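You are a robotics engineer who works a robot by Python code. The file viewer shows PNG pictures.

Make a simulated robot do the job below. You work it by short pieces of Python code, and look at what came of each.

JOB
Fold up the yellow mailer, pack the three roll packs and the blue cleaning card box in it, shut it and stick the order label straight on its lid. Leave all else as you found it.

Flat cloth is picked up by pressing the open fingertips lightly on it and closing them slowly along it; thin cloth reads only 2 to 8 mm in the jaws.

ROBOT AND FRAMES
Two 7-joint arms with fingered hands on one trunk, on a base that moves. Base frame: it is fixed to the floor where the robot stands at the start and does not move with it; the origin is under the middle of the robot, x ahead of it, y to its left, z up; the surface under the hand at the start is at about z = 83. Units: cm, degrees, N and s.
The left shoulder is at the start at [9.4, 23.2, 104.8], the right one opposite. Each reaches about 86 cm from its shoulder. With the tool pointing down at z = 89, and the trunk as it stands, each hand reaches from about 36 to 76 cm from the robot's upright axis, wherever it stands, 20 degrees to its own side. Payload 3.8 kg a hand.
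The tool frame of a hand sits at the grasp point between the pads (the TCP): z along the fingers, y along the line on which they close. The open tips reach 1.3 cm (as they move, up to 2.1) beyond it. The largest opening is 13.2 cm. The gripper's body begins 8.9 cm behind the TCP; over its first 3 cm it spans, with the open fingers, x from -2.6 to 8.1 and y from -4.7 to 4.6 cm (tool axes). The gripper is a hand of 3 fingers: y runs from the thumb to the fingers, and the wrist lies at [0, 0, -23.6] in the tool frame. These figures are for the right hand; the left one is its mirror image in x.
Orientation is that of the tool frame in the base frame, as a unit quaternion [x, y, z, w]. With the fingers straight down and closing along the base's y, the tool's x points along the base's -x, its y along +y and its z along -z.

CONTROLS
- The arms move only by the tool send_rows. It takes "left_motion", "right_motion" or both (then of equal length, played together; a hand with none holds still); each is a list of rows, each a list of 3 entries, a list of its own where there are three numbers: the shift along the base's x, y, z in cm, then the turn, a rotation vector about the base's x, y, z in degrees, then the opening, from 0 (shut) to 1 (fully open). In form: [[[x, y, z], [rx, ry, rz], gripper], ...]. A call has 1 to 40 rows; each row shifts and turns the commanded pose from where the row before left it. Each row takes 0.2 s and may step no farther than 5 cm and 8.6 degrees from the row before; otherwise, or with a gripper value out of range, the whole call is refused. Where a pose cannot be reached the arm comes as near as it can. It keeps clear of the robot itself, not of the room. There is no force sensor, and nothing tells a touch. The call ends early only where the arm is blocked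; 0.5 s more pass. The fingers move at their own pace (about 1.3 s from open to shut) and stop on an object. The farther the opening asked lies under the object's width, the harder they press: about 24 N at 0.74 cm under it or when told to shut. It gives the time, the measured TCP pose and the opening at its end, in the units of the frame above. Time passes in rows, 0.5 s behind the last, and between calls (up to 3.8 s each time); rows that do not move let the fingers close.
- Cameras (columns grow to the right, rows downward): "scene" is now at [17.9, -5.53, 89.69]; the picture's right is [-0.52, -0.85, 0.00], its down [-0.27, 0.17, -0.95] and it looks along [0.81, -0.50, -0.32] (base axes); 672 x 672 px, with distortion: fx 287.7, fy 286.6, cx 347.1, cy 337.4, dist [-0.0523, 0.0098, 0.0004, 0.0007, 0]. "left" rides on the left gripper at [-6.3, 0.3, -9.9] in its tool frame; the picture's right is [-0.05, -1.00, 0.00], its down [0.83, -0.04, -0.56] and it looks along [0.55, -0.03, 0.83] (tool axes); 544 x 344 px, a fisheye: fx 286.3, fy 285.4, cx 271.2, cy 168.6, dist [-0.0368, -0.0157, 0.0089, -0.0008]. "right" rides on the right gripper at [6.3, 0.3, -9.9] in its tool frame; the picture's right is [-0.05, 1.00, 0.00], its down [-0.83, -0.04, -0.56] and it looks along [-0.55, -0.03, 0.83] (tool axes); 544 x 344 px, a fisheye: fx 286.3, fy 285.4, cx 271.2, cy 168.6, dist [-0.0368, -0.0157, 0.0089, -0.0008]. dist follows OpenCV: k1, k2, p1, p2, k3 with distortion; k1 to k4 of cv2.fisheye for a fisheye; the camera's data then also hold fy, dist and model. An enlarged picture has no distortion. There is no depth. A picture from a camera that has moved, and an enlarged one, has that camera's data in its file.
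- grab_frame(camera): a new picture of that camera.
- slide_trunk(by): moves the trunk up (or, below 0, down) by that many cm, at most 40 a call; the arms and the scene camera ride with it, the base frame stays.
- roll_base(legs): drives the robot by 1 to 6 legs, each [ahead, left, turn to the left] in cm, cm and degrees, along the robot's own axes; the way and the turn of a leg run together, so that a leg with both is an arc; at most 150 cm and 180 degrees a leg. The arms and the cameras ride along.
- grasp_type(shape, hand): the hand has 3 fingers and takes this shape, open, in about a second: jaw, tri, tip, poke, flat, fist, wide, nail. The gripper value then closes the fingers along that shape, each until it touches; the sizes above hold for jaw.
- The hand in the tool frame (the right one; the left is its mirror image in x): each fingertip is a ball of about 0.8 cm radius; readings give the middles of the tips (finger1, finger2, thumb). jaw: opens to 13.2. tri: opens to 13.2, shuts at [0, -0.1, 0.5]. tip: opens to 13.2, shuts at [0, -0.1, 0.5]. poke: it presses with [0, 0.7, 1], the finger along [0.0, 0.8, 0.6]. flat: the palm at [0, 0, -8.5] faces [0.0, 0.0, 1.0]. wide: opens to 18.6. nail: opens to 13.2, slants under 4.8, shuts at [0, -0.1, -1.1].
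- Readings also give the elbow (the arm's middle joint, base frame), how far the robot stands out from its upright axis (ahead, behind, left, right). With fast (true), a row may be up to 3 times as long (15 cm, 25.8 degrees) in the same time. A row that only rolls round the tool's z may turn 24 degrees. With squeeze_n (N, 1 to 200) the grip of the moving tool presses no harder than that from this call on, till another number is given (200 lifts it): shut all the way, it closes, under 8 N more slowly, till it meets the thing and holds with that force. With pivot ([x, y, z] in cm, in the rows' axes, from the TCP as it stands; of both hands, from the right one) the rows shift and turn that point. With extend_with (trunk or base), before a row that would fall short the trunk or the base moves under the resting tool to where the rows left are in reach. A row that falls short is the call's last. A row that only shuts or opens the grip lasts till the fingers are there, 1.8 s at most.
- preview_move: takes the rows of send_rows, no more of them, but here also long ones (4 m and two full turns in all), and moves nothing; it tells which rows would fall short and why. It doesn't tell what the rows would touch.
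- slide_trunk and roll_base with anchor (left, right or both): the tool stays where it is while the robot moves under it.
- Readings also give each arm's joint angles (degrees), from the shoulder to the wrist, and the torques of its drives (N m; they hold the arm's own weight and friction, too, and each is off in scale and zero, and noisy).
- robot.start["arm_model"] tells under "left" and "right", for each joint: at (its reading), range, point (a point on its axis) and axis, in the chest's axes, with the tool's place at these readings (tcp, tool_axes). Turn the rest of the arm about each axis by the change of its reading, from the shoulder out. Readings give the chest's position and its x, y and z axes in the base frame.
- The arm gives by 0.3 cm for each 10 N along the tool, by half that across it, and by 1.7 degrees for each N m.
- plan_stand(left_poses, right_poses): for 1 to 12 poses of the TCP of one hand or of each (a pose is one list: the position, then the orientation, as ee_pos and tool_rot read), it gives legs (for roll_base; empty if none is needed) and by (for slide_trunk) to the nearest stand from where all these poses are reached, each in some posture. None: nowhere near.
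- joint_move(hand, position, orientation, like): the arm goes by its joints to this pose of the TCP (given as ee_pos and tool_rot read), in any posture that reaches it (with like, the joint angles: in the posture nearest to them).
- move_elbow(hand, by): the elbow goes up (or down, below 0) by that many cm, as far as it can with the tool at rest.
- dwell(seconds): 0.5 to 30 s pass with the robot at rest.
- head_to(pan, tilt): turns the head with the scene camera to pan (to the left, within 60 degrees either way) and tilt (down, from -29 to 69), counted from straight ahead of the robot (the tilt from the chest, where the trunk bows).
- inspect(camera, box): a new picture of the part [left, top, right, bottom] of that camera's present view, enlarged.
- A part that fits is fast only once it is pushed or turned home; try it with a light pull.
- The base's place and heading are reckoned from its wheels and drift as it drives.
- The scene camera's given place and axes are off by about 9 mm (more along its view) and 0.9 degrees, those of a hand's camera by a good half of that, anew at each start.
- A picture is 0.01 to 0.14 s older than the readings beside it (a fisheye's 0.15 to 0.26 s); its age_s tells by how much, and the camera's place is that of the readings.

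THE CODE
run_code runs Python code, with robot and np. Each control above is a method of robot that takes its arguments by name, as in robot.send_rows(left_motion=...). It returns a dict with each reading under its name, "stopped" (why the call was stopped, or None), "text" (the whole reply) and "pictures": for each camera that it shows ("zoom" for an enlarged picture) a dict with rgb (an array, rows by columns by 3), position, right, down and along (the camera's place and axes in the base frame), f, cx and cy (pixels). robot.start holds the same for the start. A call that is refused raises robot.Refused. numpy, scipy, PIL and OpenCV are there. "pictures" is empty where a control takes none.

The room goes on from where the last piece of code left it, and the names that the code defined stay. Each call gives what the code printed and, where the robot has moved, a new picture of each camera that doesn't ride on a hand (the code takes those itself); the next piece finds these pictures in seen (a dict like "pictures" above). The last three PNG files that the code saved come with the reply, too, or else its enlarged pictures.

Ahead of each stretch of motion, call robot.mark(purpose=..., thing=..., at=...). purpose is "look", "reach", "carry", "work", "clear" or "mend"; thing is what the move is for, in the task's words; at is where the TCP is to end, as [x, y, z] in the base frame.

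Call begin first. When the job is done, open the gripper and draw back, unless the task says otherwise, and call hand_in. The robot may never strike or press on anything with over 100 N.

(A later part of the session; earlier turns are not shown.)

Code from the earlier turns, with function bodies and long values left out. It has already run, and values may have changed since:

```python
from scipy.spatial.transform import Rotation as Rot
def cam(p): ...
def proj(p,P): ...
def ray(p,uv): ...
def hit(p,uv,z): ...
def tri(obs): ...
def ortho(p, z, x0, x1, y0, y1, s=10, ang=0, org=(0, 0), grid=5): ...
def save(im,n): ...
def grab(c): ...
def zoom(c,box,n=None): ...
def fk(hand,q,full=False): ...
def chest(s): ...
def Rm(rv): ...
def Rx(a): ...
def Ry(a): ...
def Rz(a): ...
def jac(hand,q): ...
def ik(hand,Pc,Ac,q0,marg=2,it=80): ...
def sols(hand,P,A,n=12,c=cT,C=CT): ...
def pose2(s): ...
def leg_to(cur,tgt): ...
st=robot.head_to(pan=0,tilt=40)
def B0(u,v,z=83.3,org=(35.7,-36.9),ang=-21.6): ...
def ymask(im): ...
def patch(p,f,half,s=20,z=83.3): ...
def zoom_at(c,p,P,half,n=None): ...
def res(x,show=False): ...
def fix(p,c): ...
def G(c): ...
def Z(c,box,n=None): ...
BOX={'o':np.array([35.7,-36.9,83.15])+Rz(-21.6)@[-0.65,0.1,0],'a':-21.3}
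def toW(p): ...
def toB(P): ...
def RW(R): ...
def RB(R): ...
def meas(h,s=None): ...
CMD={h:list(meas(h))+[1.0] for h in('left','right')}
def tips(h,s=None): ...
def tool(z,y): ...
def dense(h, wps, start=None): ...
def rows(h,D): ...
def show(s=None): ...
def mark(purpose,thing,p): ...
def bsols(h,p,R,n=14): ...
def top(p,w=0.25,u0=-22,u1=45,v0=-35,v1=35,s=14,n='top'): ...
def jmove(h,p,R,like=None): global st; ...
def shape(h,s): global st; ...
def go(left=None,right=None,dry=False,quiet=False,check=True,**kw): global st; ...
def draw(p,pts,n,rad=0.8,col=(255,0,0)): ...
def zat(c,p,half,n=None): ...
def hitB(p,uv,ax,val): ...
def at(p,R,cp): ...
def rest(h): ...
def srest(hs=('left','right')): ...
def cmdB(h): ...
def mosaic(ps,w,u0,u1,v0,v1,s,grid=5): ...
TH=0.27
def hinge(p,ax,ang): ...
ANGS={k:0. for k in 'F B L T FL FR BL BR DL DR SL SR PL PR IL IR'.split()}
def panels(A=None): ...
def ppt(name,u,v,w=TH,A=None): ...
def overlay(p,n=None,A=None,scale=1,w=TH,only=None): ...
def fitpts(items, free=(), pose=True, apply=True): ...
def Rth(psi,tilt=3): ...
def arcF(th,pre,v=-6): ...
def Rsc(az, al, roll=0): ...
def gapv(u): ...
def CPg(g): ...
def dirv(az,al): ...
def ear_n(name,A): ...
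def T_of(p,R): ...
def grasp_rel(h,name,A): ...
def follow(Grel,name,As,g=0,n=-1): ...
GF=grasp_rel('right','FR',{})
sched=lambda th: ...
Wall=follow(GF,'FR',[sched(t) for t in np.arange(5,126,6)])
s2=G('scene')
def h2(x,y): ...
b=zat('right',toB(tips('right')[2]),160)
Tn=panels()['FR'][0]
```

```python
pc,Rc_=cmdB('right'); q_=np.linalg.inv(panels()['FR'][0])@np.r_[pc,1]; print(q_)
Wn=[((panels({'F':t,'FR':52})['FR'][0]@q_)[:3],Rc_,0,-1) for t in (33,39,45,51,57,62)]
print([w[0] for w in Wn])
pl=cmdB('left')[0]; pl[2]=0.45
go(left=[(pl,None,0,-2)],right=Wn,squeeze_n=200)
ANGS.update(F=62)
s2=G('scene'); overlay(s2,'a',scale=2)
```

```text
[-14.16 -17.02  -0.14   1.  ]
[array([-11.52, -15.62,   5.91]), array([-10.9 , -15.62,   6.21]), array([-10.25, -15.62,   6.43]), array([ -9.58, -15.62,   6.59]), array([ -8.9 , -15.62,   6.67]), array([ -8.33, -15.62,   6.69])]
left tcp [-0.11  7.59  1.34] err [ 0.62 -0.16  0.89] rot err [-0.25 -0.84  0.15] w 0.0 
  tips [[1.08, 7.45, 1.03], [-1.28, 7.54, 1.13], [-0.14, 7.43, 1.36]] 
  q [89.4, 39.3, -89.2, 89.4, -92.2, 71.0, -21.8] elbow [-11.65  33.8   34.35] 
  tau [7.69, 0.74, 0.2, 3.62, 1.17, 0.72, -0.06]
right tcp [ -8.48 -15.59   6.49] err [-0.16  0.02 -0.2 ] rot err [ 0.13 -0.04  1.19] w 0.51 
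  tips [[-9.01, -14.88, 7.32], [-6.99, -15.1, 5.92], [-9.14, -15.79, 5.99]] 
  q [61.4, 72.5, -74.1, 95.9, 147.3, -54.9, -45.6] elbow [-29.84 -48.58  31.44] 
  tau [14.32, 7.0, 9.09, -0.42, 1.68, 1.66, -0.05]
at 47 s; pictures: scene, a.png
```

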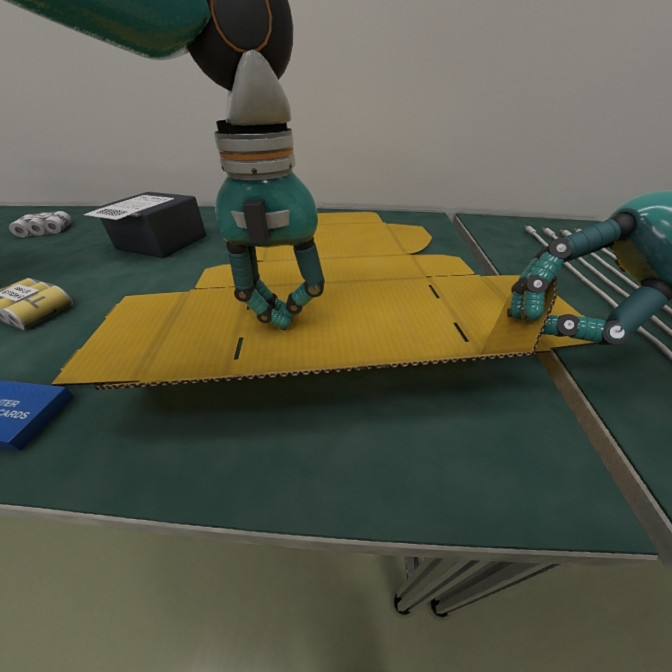

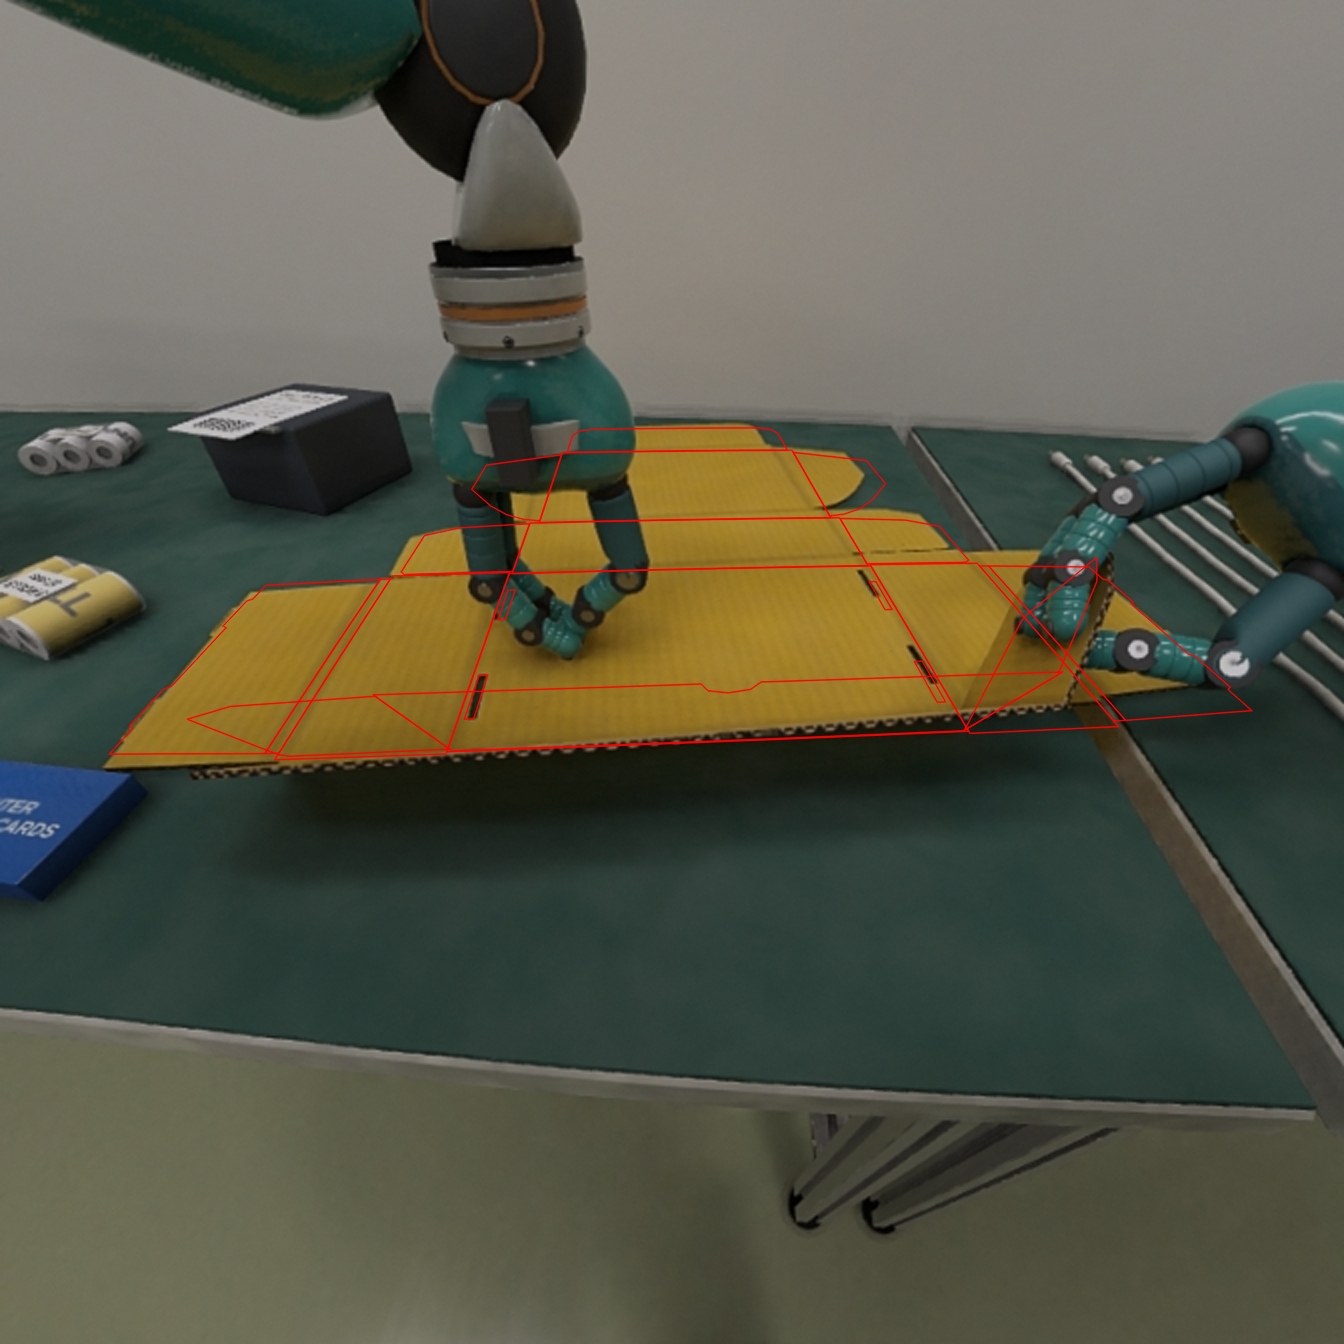

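```python
ANGS.update(F=45)
fitpts([(s2,h2(103,767),'IL',-7.85,29.85),(s2,h2(250,593),'IL',7.85,29.85),(s2,h2(863,476),'DR',23.8,-19.2),(s2,h2(859,571),'base',6.2,-12.2),
 (s2,h2(192,771),'FL',-14.75,20.8),(s2,h2(1067,704),'F',-16.5,-12.8),(s2,h2(1108,560),'FR',-14.75,-20.8)],free=['F','FR'])
print(BOX, toB(tips('right')))
pc,Rc_=cmdB('right')
mark('clear','the front right ear of the yellow mailer',pc+[-3,-1,0])
th=toB(tips('right')[2])
go(right=[(at(th+[-0.3,-0.8,0],Rc_,CPg(0.3)),Rc_,0.3,-2),(at(th+[-2.5,-2.8,0.3],Rc_,CPg(0.55)),Rc_,0.55,-2)])
s2=G('scene'); overlay(s2,'a',scale=2)
```

```text
d pose [0.75 0.15 3.19] {'F': np.float64(45.7), 'FR': np.float64(53.6)} res [0.02 0.07 0.1  0.22 0.11 0.05 0.27]
{'o': array([ 37.2 , -37.14,  83.15]), 'a': np.float64(-14.169322475193024)} [[-10.58 -14.46   7.32]
 [ -8.57 -14.8    5.92]
 [-10.76 -15.37   5.99]]
left tcp [-0.45  7.46  1.32] err [ 0.6  -0.21  0.87] rot err [-0.53 -0.83  0.15] w 0.0 
  tips [[0.73, 7.24, 1.01], [-1.61, 7.46, 1.11], [-0.49, 7.3, 1.34]] 
  q [89.4, 39.2, -89.2, 89.3, -92.2, 70.9, -21.9] elbow [-10.5   34.29  34.35] 
  tau [7.61, 1.18, -0.03, 3.51, 1.0, 0.97, -0.09]
right tcp [ -9.6  -16.66   8.93] err [0.17 0.15 0.05] rot err [ 0.26 -0.37  0.18] w 6.51 
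  tips [[-7.84, -14.46, 11.18], [-5.62, -15.26, 10.16], [-13.15, -18.17, 6.21]] 
  q [62.2, 75.1, -72.2, 96.0, 148.3, -57.2, -44.6] elbow [-34.14 -47.21  32.62] 
  tau [10.6, 7.42, 6.01, 0.63, 0.75, -0.13, -0.15]
at 48 s; pictures: scene, a.png
```

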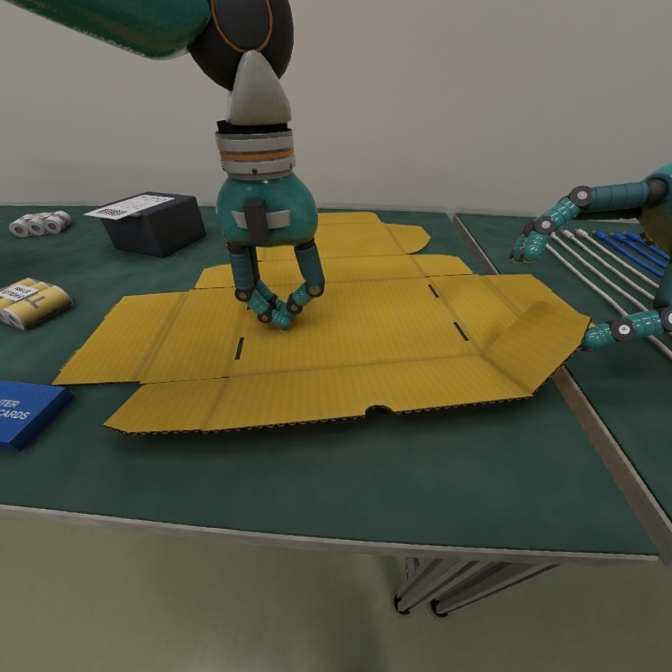

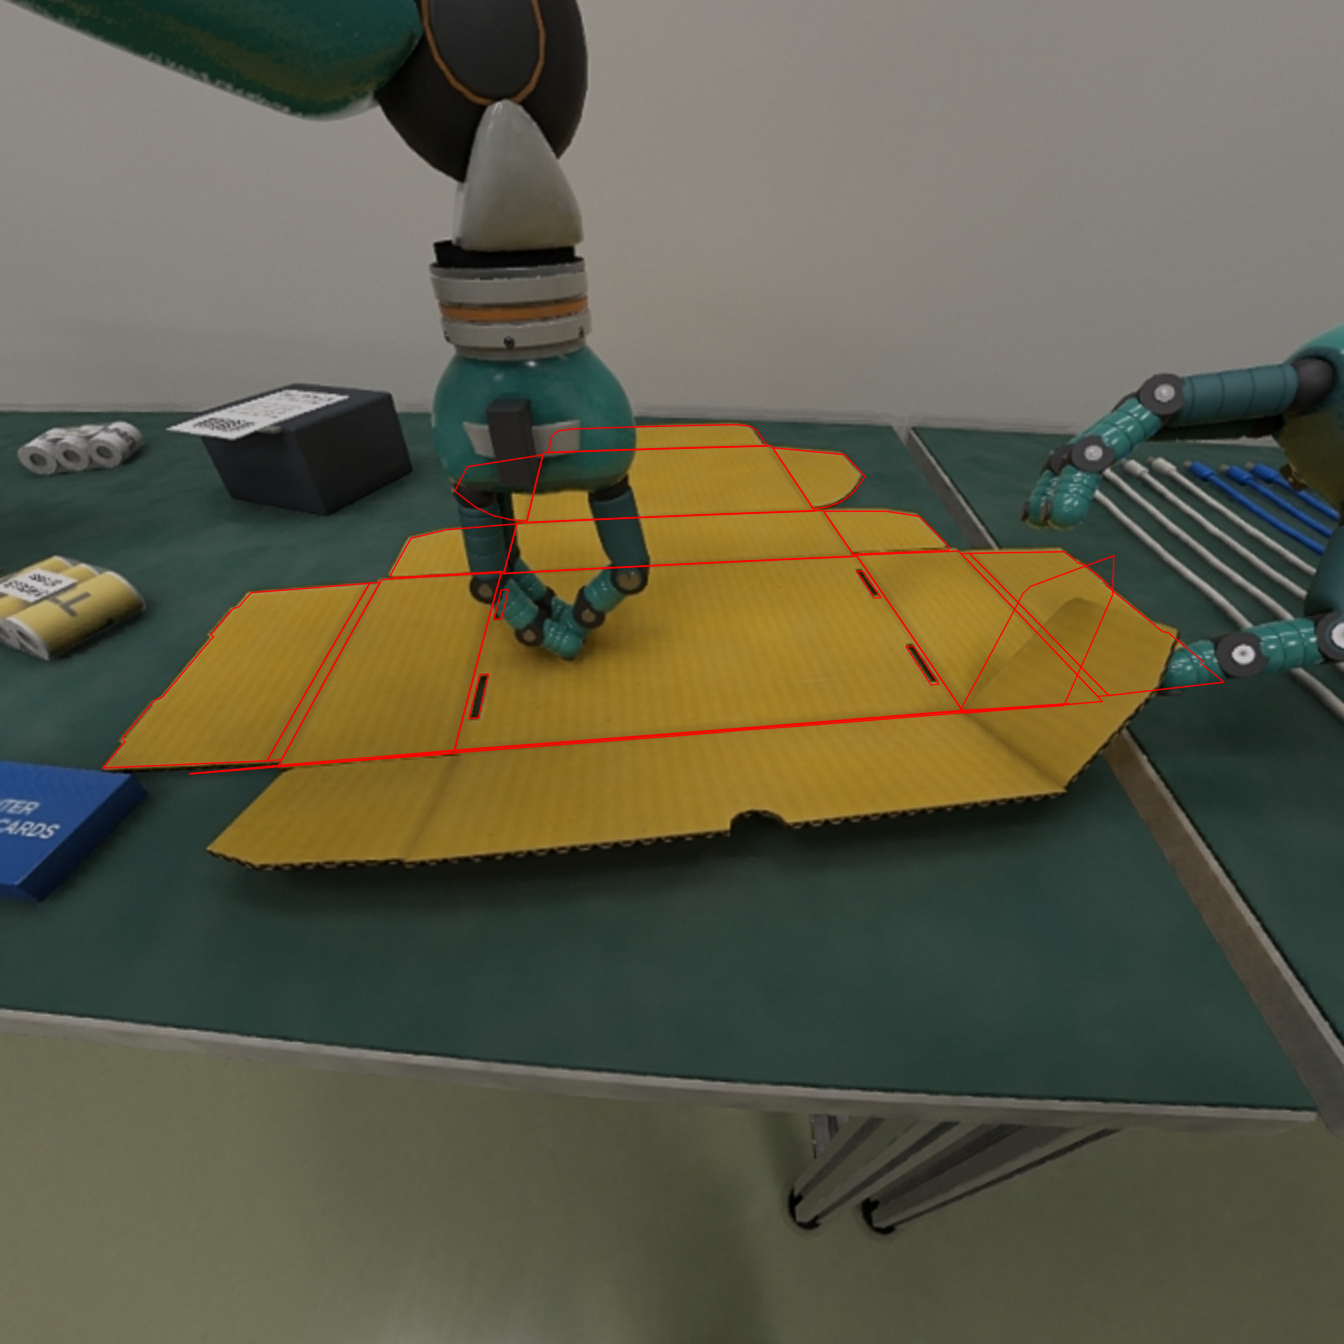

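```python
fitpts([(s2,h2(103,767),'IL',-7.85,29.85),(s2,h2(250,593),'IL',7.85,29.85),(s2,h2(863,476),'DR',23.8,-19.2),(s2,h2(859,571),'base',6.2,-12.2),
 (s2,h2(207,848),'FL',-14.75,20.8),(s2,h2(1062,788),'F',-16.5,-12.8),(s2,h2(731,829),'F',-16.5,1.1),(s2,h2(1176,629),'FR',-14.75,-20.8)],free=['F','FR'])
print(toB(tips('right')), (np.linalg.inv(panels()['FR'][0])@np.c_[toB(tips('right')),np.ones(3)].T).T)
def force(h,tau0=None,s=None):
    pass
```

```text
d pose [ 0.08 -0.08  0.29] {'F': np.float64(18.9), 'FR': np.float64(49.9)} res [0.08 0.05 0.06 0.2  0.   0.19 0.09 0.04]
[[ -7.99 -14.34  11.18]
 [ -5.77 -15.15  10.16]
 [-13.32 -18.03   6.21]] [[-11.59 -21.89   5.77   1.  ]
 [ -9.17 -22.23   4.99   1.  ]
 [-15.03 -19.34  -1.2    1.  ]]
at 48 s; pictures: none, as the robot has not moved
```

```python
def two_pt(a_t,b_t,Pa,Pb,zh):
    # pose with tool point a_t at Pa, b_t toward Pb, tool z nearest to zh
    a_t,b_t,Pa,Pb=map(lambda x:np.array(x,float),(a_t,b_t,Pa,Pb))
    def fr(d,z):
        d=d/np.linalg.norm(d); z=np.array(z,float); z=z-d*(z@d); z/=np.linalg.norm(z); return np.stack([d,z,np.cross(d,z)],1)
    R=fr(Pb-Pa,zh)@fr(b_t-a_t,[0,0,1]).T
    return Pa-R@a_t,R
F2=[-1.24,7.38,0.5]; TB_=[0,-7.5,0.39]
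def frontpose(th,phi,pre=0.25,v=-2.0):
    A={'F':th,'FR':phi}; t=np.radians(th)
    if th<=90:
        Pf=ppt('F',-16.5,v,0,A)+[-0.87+pre,0,-1.65]; zh=[0,0,-1]
    else:
        Pf=ppt('F',-14.85,v,-0.87+pre,A); zh=[np.cos(t),0,-np.sin(t)]
    Pt=ppt('FR',-14.6,-16.6,TH+0.85,A)
    return two_pt(F2,TB_,Pf,Pt,zh)
ths=[19,24,30,37,44,52,60,68,76,83,90,97,104,110,116,121]
Wf=[(*frontpose(t,float(np.interp(t,[19,45,83,90],[27,24,-3,-4])),pre=0.3 if t<70 else 0.15),1.0,-1) for t in ths]
p0,R0=frontpose(19,30,pre=-0.5)
pc,Rc_=cmdB('right')
Rh=Rot.from_rotvec(Rot.from_matrix(R0@Rc_.T).as_rotvec()*0.25).as_matrix()@Rc_
Win=[(at([-17.8,-19.0,7.0],Rh,CPg(0.65)),Rh,0.65,-2),(p0+[-0.8,-1,5.0],R0,1.0,-7),(p0+[0,0,0.05],R0,1.0,-3)]
for w in Win+Wf[::3]:
    p,R=w[:2]; print(p,R[:,2],'f2',p+R@F2,'th',p+R@TB_,'wrist',p-23.6*R[:,2])
print(np.degrees(Rot.from_matrix(R0@Rc_.T).magnitude()))
go(right=Win+Wf,dry=True)
```

```text
[-14.98 -15.6    9.75] [-0.16  0.63 -0.76] f2 [-10.11 -10.49  12.29] th [-19.03 -20.63   5.92] wrist [-11.17 -30.46  27.68]
[-16.82  -9.98   8.33] [ 0.07 -0.24 -0.97] f2 [-18.27  -3.     5.99] th [-14.1  -16.82   9.81] wrist [-18.52  -4.35  31.19]
[-16.02  -8.98   3.38] [ 0.07 -0.24 -0.97] f2 [-17.47  -2.     1.04] th [-13.3  -15.82   4.86] wrist [-17.72  -3.35  26.24]
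[-15.64  -9.07   3.27] [ 0.06 -0.23 -0.97] f2 [-16.67  -2.     0.99] th [-13.34 -16.07   4.7 ] wrist [-16.95  -3.53  26.18]
[-14.26  -9.18   5.01] [ 0.04 -0.17 -0.99] f2 [-15.52  -2.     3.24] th [-11.76 -16.2    5.92] wrist [-15.3   -5.25  28.26]
[-12.12  -9.37   6.36] [ 0.01 -0.06 -1.  ] f2 [-13.15  -2.     5.41] th [ -9.86 -16.53   6.42] wrist [-12.43  -7.98  29.92]
[-9.93 -9.48  6.87] [-0.    0.02 -1.  ] f2 [-10.26  -2.     6.49] th [ -8.37 -16.81   6.36] wrist [-9.89 -9.85 30.47]
[-7.45 -9.49  6.85] [-0.24  0.02 -0.97] f2 [-7.69 -2.    6.58] th [ -6.21 -16.84   5.95] wrist [ -1.68 -10.06  29.72]
[-5.53 -9.49  6.27] [-0.52  0.02 -0.86] f2 [-5.84 -2.    6.09] th [ -4.61 -16.84   5.05] wrist [  6.68 -10.06  26.46]
98.12799192644451
28 rows; every row is in reach
at 48 s; pictures: scene
```

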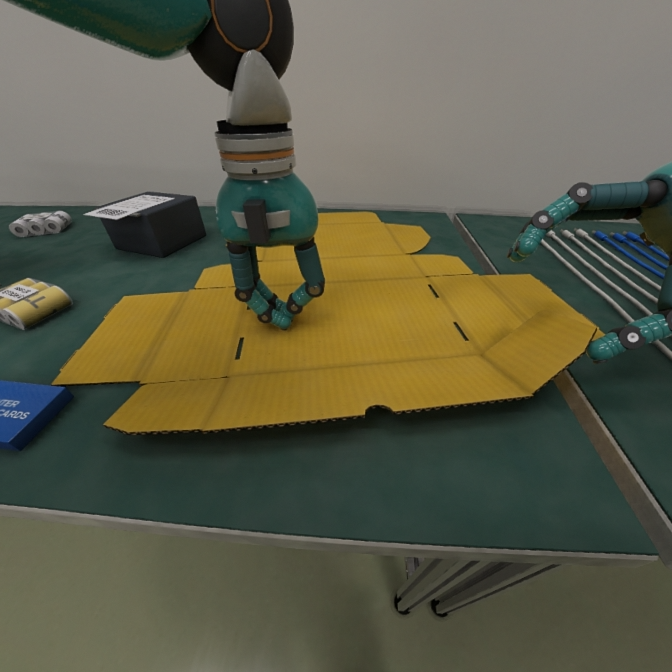

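```python
def dense(h,wps,start=None):
    P0,R0,g0=start or CMD[h]; out=[]
    for w in wps:
        P1=P0 if w[0] is None else toW(w[0]); R1=R0 if w[1] is None else RW(w[1]); g1=g0 if len(w)<3 or w[2] is None else w[2]
        sp=w[3] if len(w)>3 else 4.0
        rv=Rot.from_matrix(R1@R0.T).as_rotvec(); d=np.linalg.norm(P1-P0)
        n=int(max(1,-sp if sp<0 else np.ceil(d/sp-1e-6),np.ceil(d/4.9),np.ceil(np.degrees(np.linalg.norm(rv))/8.5)))
        for k in range(1,n+1):
            t=k/n; out.append((P0+(P1-P0)*t,Rot.from_rotvec(rv*t).as_matrix()@R0,g0+(g1-g0)*t))
        P0,R0,g0=P1,R1,g1
    return out
mark('reach','the front wall of the yellow mailer',p0)
go(right=Win,quiet=True)
a=zat('scene',[-15,-8,2],130); overlay(a,'z1',A={'FR':30})
print(toB(tips('right')))
```

```text
[[-19.71  -2.89   0.89]
 [-17.44  -2.05   0.95]
 [-13.1  -15.73   4.68]]
at 52 s; pictures: scene, z1.png
```

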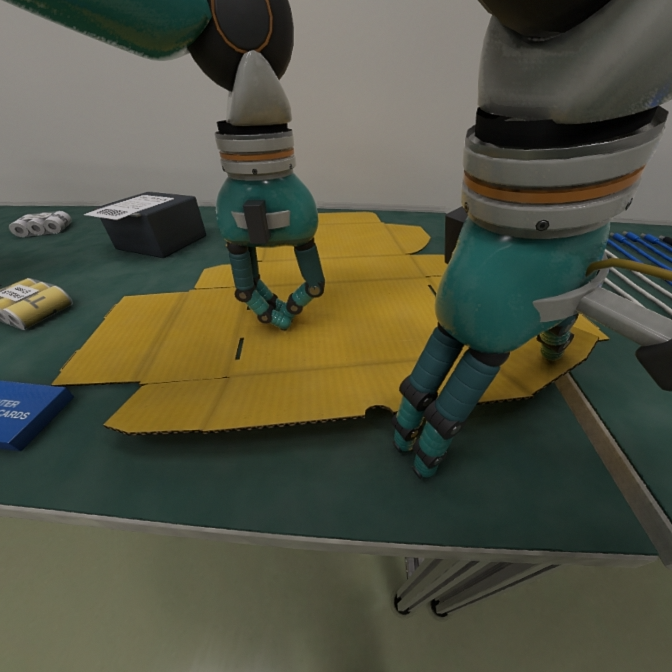

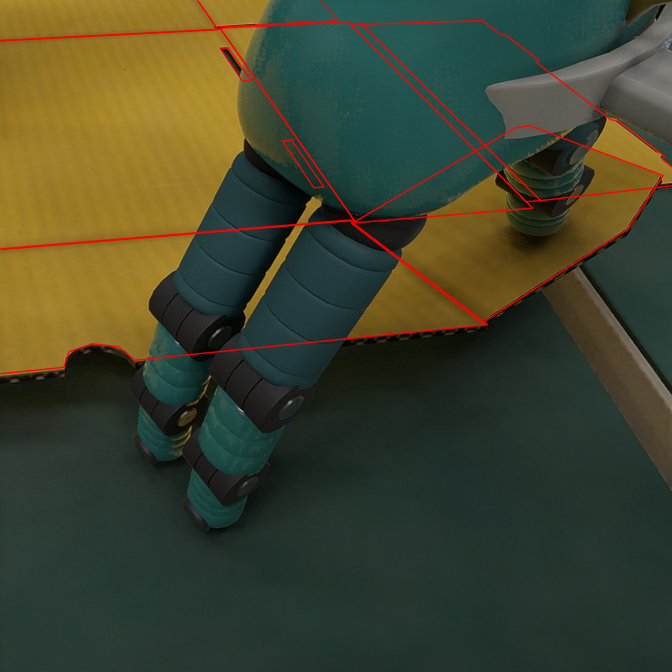

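```python
mark('work','the front wall of the yellow mailer',Wf[-1][0])
go(right=Wf[:11])
ANGS.update(F=90,FR=-3)
overlay(G('scene'),'a',scale=2,w=0)
```

```text
left tcp [-0.51  7.54  1.32] err [ 0.58 -0.21  0.87] rot err [-0.54 -0.72 -0.08] w 0.0 
  tips [[0.67, 7.32, 1.01], [-1.68, 7.56, 1.12], [-0.55, 7.39, 1.34]] 
  q [89.3, 39.1, -89.2, 89.2, -92.2, 70.9, -21.9] elbow [-10.41  34.42  34.35] 
  tau [7.87, 1.27, 0.04, 3.33, 1.07, 1.0, -0.08]
right tcp [-9.07 -9.22  7.01] err [0.03 0.27 0.13] rot err [ 0.39 -0.24  1.16] w 13.16 
  tips [[-11.81, -2.16, 6.6], [-9.48, -1.62, 6.67], [-7.44, -16.63, 6.27]] 
  q [91.1, 51.8, -85.3, 110.2, 89.5, -74.4, -31.9] elbow [-21.4  -36.49  38.15] 
  tau [12.63, 5.71, 5.23, -2.1, -0.86, -0.11, 0.26]
at 54 s; pictures: scene, a.png
```

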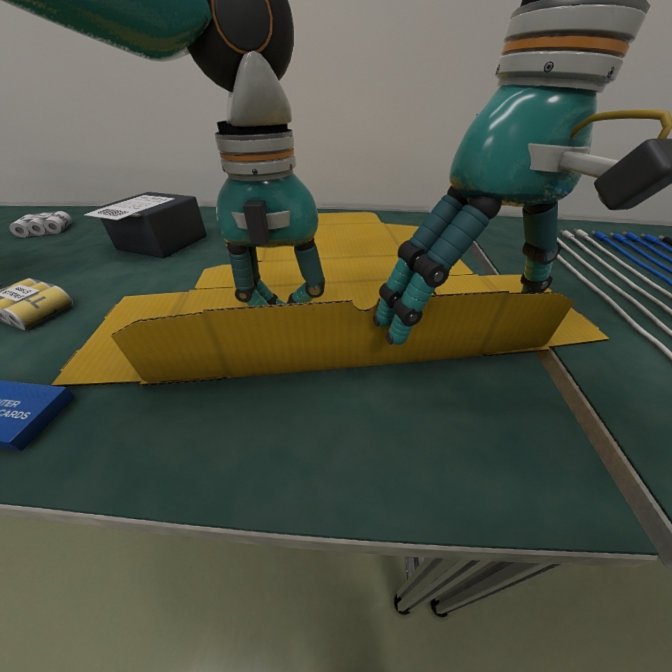

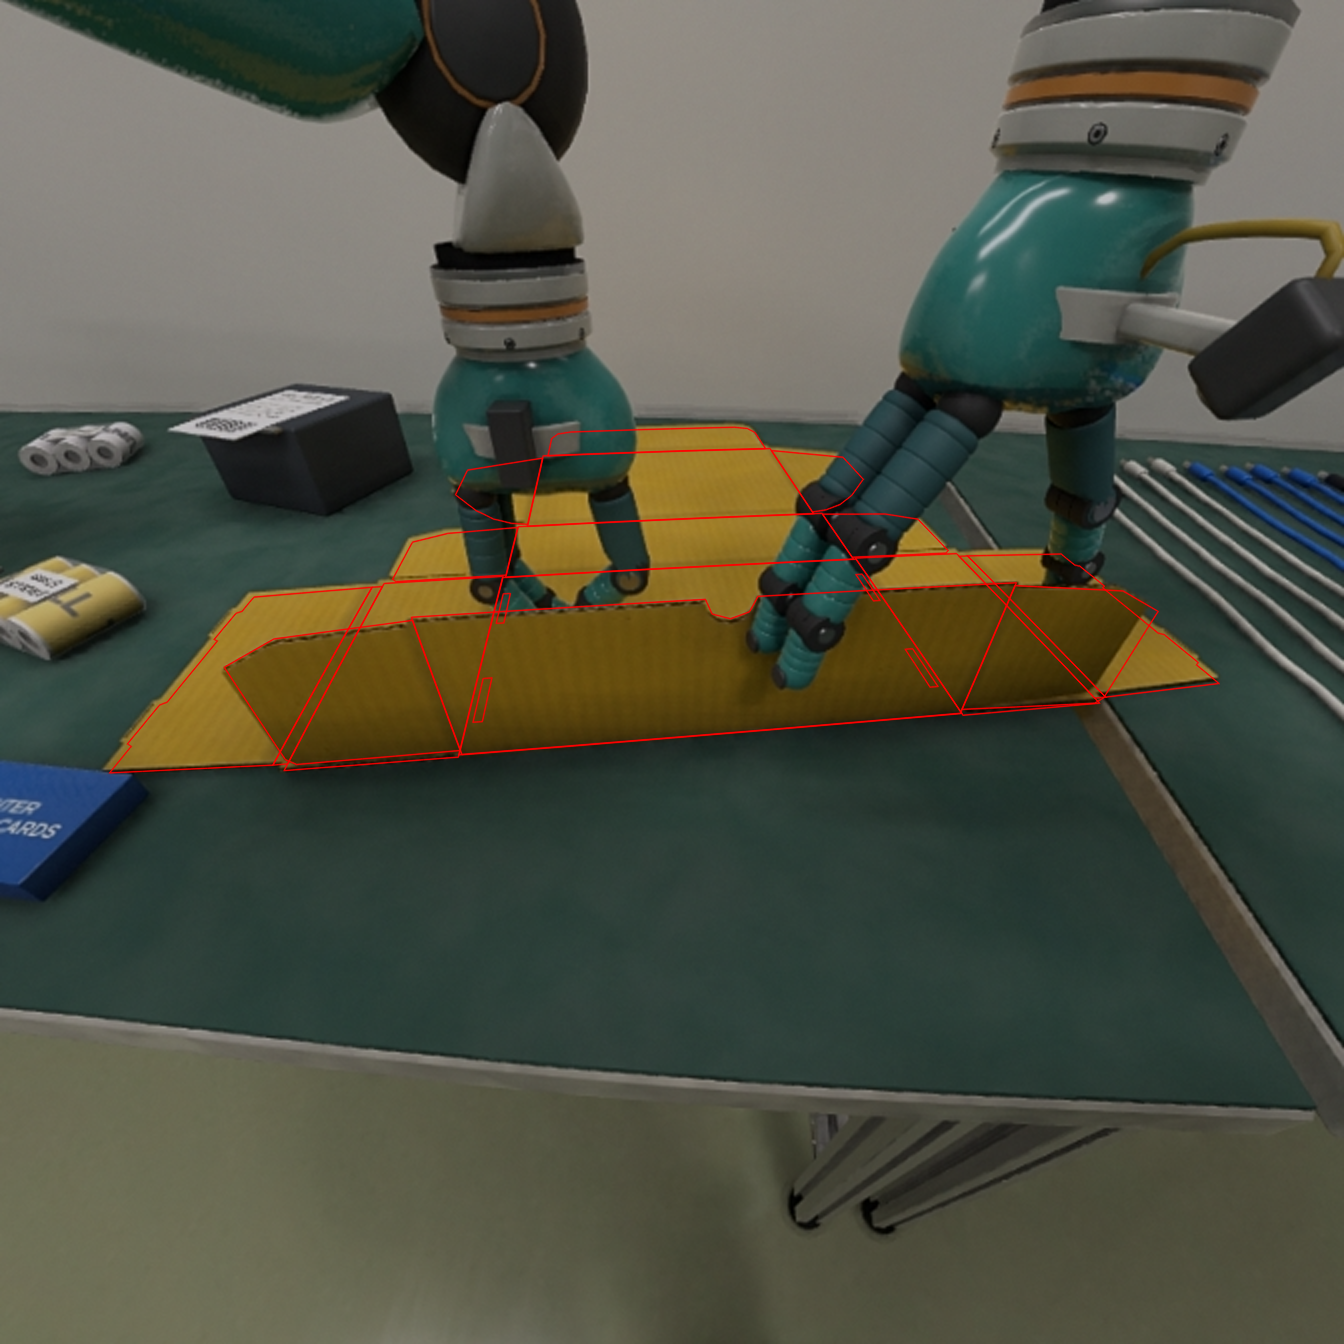

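```python
Wf2=[(*frontpose(t,-9,pre=0.2),1.0,-1) for t in (93,99,105,111,117,122)]
go(right=Wf2)
ANGS.update(F=120,FR=0)
s2=G('scene'); overlay(s2,'a',scale=2,w=0)
```

```text
left tcp [-0.52  7.54  1.32] err [ 0.57 -0.22  0.87] rot err [-0.54 -0.72 -0.08] w 0.0 
  tips [[0.66, 7.32, 1.01], [-1.69, 7.56, 1.12], [-0.56, 7.38, 1.34]] 
  q [89.2, 39.0, -89.3, 89.1, -92.1, 70.9, -22.0] elbow [-10.38  34.27  34.28] 
  tau [7.61, 1.46, 0.3, 3.03, 0.92, 0.76, -0.1]
right tcp [-5.64 -9.13  6.44] err [-0.1   0.37  0.14] rot err [ 0.84 -0.2   0.74] w 13.05 
  tips [[-8.02, -1.99, 7.43], [-5.94, -1.72, 6.24], [-4.83, -16.57, 5.07]] 
  q [89.4, 30.4, -84.7, 59.1, 114.6, -100.5, -61.1] elbow [-17.03 -26.18  33.01] 
  tau [16.09, 5.37, 3.94, -1.43, -0.4, -0.13, 0.16]
at 56 s; pictures: scene, a.png
```

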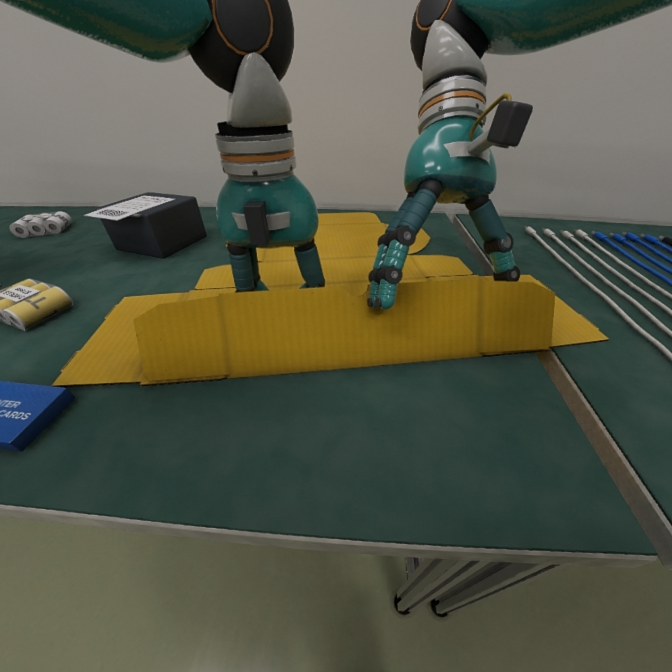

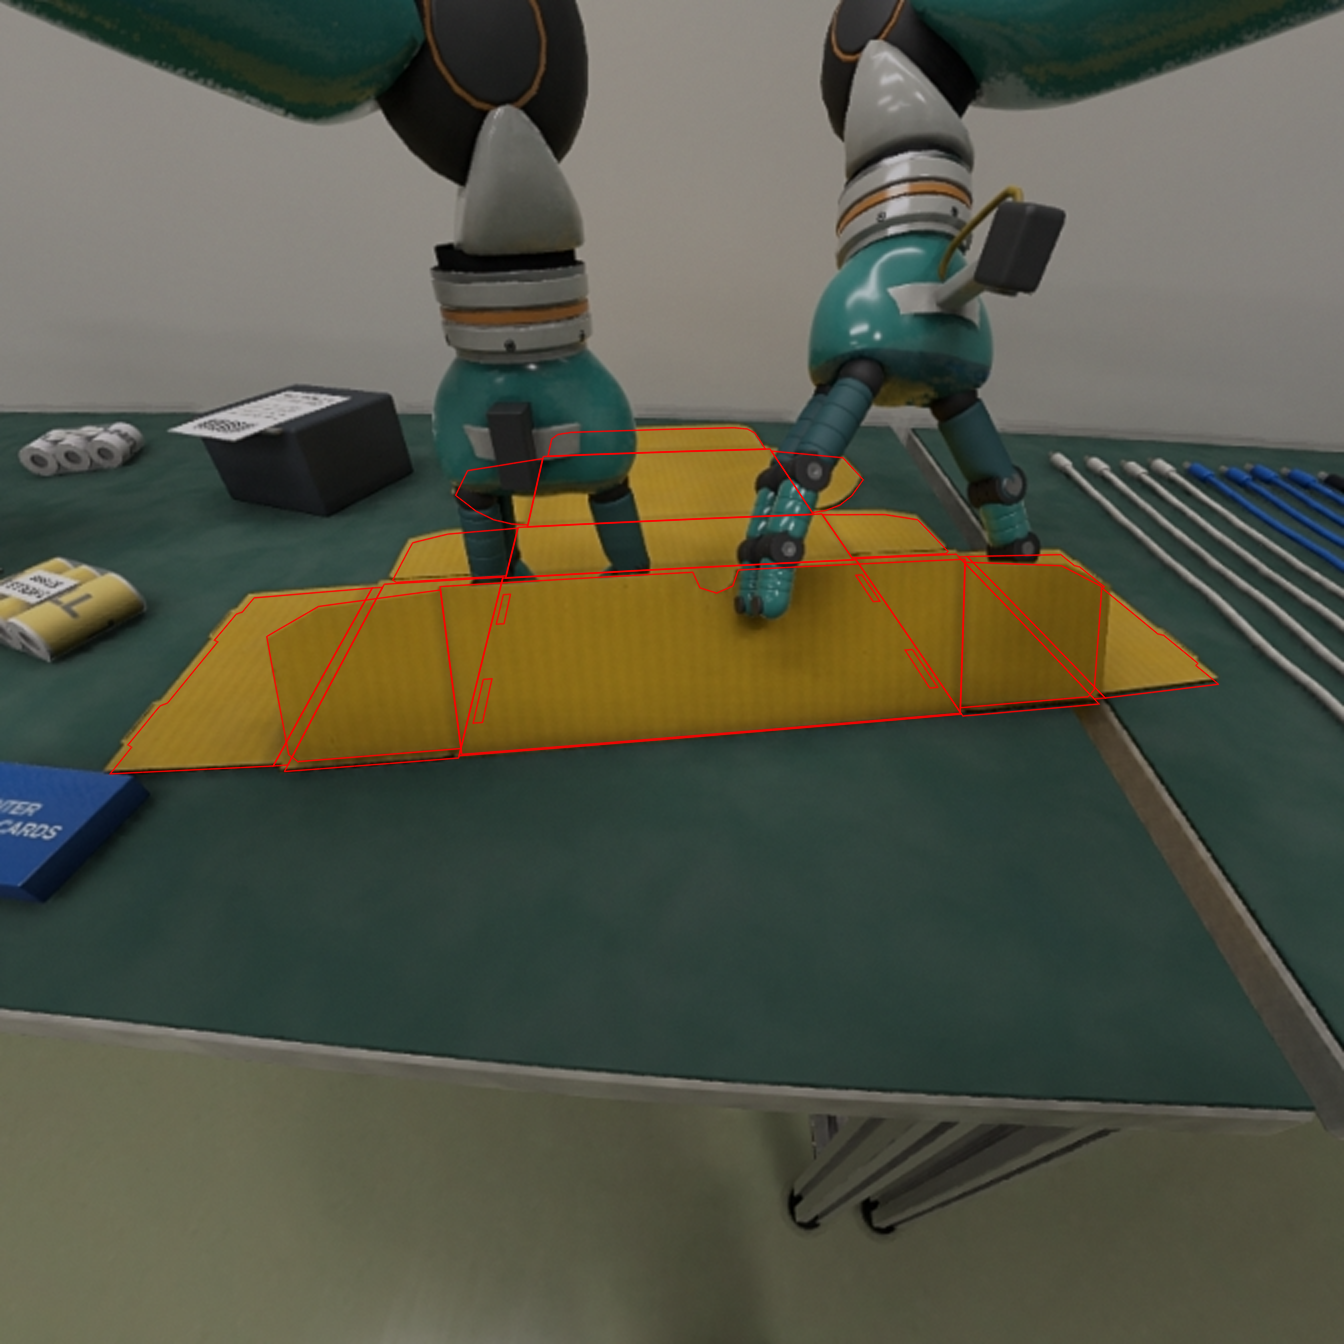

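```python
Wb=[(*frontpose(t,ph,pre=pr),1.0,-1) for t,ph,pr in ((115,-4,0.1),(107,0,0),(99,5,0),(91,12,-0.1),(85,22,-0.2),(80,30,-0.3))]
mark('clear','the front wall of the yellow mailer',Wb[-1][0])
go(right=Wb)
ANGS.update(F=90,FR=10)
s2=G('scene'); overlay(s2,'a',scale=2,w=0)
```

```text
left tcp [-0.52  7.55  1.32] err [ 0.57 -0.21  0.87] rot err [-0.54 -0.72 -0.08] w 0.0 
  tips [[0.65, 7.33, 1.01], [-1.69, 7.57, 1.12], [-0.56, 7.39, 1.34]] 
  q [89.3, 39.2, -89.3, 89.3, -92.2, 70.9, -21.9] elbow [-10.67  34.45  34.19] 
  tau [8.03, 1.2, 0.15, 3.06, 0.79, 0.79, -0.09]
right tcp [-9.29 -9.13  7.1 ] err [0.17 0.16 0.09] rot err [-0.06 -0.14  0.47] w 13.06 
  tips [[-13.3, -2.74, 6.36], [-11.02, -1.95, 6.45], [-6.28, -16.12, 6.7]] 
  q [93.3, 50.4, -87.5, 110.7, 89.2, -75.3, -40.5] elbow [-20.85 -35.14  38.57] 
  tau [13.71, 4.19, 5.7, -0.71, 0.0, 0.01, -0.15]
at 57 s; pictures: scene, a.png
```

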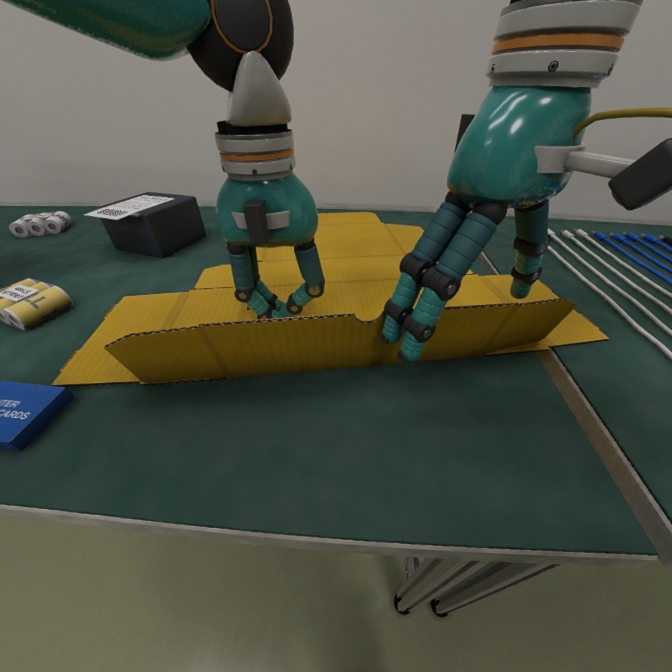

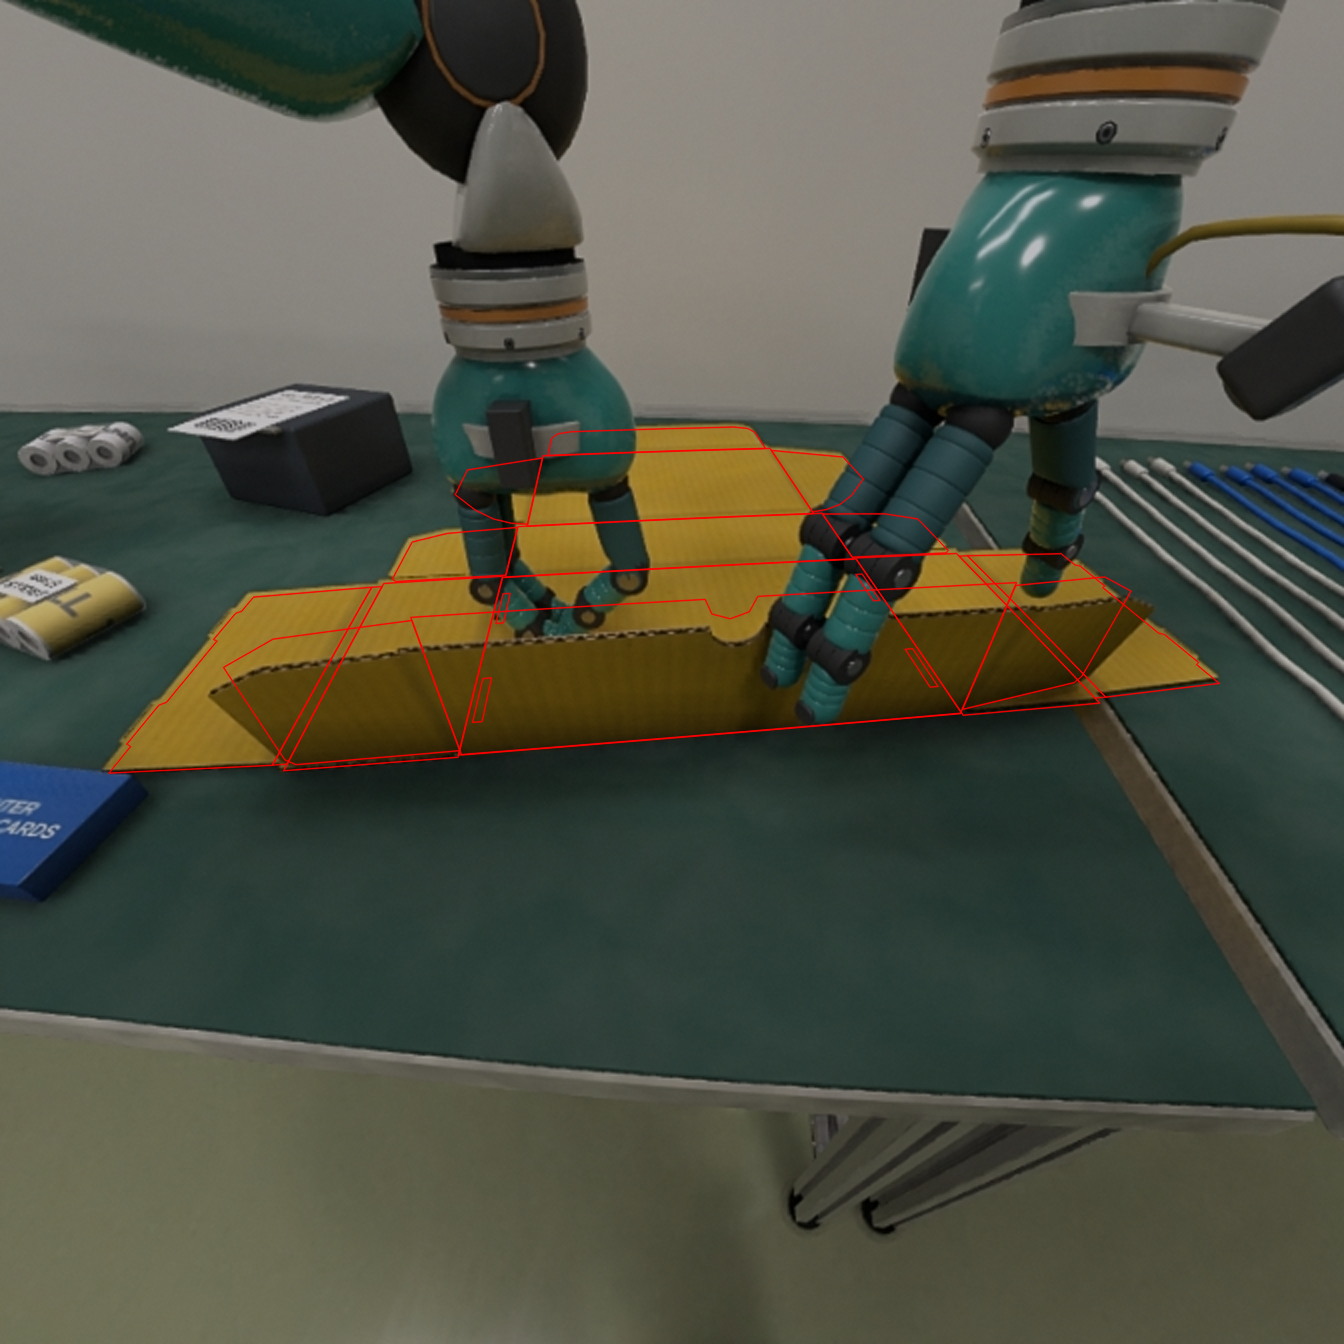

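```python
fitpts([(s2,h2(104,768),'IL',-7.85,29.85),(s2,h2(250,593),'IL',7.85,29.85),(s2,h2(1218,679),'IR',-7.85,-29.85),
 (s2,h2(212,694),'FL',-14.75,20.8,0),(s2,h2(709,633),'F',-16.5,1.1,0),(s2,h2(1153,608),'FR',-14.75,-20.8,0)],free=['F','FR'])
print((np.linalg.inv(panels()['F'][0])@np.c_[toB(tips('right')),np.ones(3)].T).T)
b=zat('right',toB(tips('right')[1])+[0.5,0,1],90,'z2')
a=zat('scene',toB(tips('right')[1])+[0.5,0,1],56,'z1')
c_=zat('left',toB(tips('right')[1])+[0.5,0,1],60,'z3')
```

```text
d pose [0.1  0.07 0.04] {'F': np.float64(75.9), 'FR': np.float64(8.8)} res [0.02 0.04 0.06 0.18 0.08 0.04]
[[-15.68  -2.81  -3.19   1.  ]
 [-15.2   -2.01  -0.95   1.  ]
 [-14.29 -16.19   3.7    1.  ]]
at 57 s; pictures: z2.png, z1.png, z3.png
```

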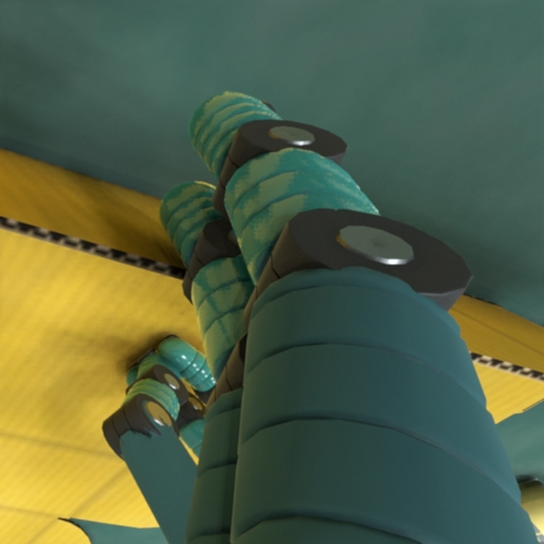

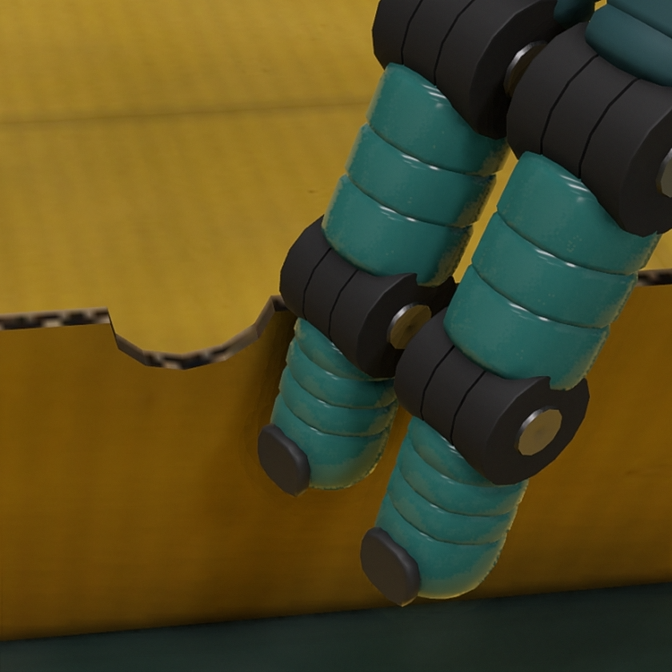

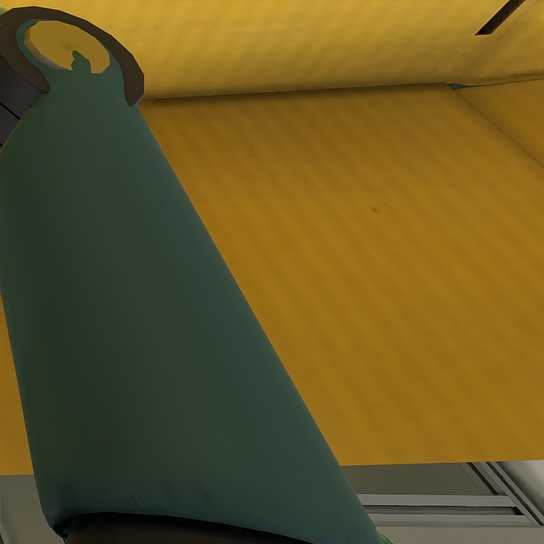

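```python
def frontpush(th,r,v=-2.8,off=0.8):
    Pf=ppt('F',-8.42-r,v,-off,{'F':th}); return two_pt(F2,TB_,Pf,Pf+[1.5,-14.4,3.0],[0,0,-1])
sch=[(82,7.0),(92,7.25),(102,7.25),(110,7.1),(116,6.9),(121,6.7),(126,6.5),(131,6.3),(136,6.1),(141,5.9),(146,5.7)]
Wr=[(*frontpush(t,r),1.0,-1) for t,r in sch]; Wr[0]=Wr[0][:3]+(-2,)
pl,Rl=cmdB('left')
Wl=[(pl,None,0,-7),(pl+[0.8,0,1.2],None,0.05,-1),(pl+[2.8,2.5,5.5],None,0.2,-2),(pl+[2.8,5,9],None,0.35,-2)]
go(left=Wl,right=Wr,dry=True)
mark('work','the front wall of the yellow mailer',Wr[-1][0])
go(left=Wl,right=Wr)
ANGS.update(F=145,FR=2)
s2=G('scene'); overlay(s2,'a',scale=2,w=0)
```

```text
12 rows; every row is in reach
left tcp [ 1.73 12.53  9.26] err [ 0.12 -0.15 -0.19] rot err [ 0.01 -0.23 -0.08] w 4.67 
  tips [[3.36, 15.51, 8.7], [0.96, 15.74, 8.75], [1.3, 9.31, 8.83]] 
  q [94.1, 49.1, -85.2, 92.1, -85.1, 77.9, -29.1] elbow [-11.88  38.54  38.83] 
  tau [17.31, 3.58, 6.46, 0.84, -0.23, -0.08, -0.11]
right tcp [-3.91 -9.87  6.63] err [0.17 0.17 0.58] rot err [ 1.4  -0.05  0.96] w 13.05 
  tips [[-6.58, -3.02, 4.74], [-4.27, -2.62, 4.85], [-2.34, -17.28, 7.43]] 
  q [96.2, 41.5, -90.3, 95.6, 88.2, -81.4, -34.5] elbow [-18.53 -30.67  38.39] 
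  tau [12.21, 3.47, 3.72, -1.75, -0.95, 0.19, 0.17]
at 61 s; pictures: scene, a.png
```

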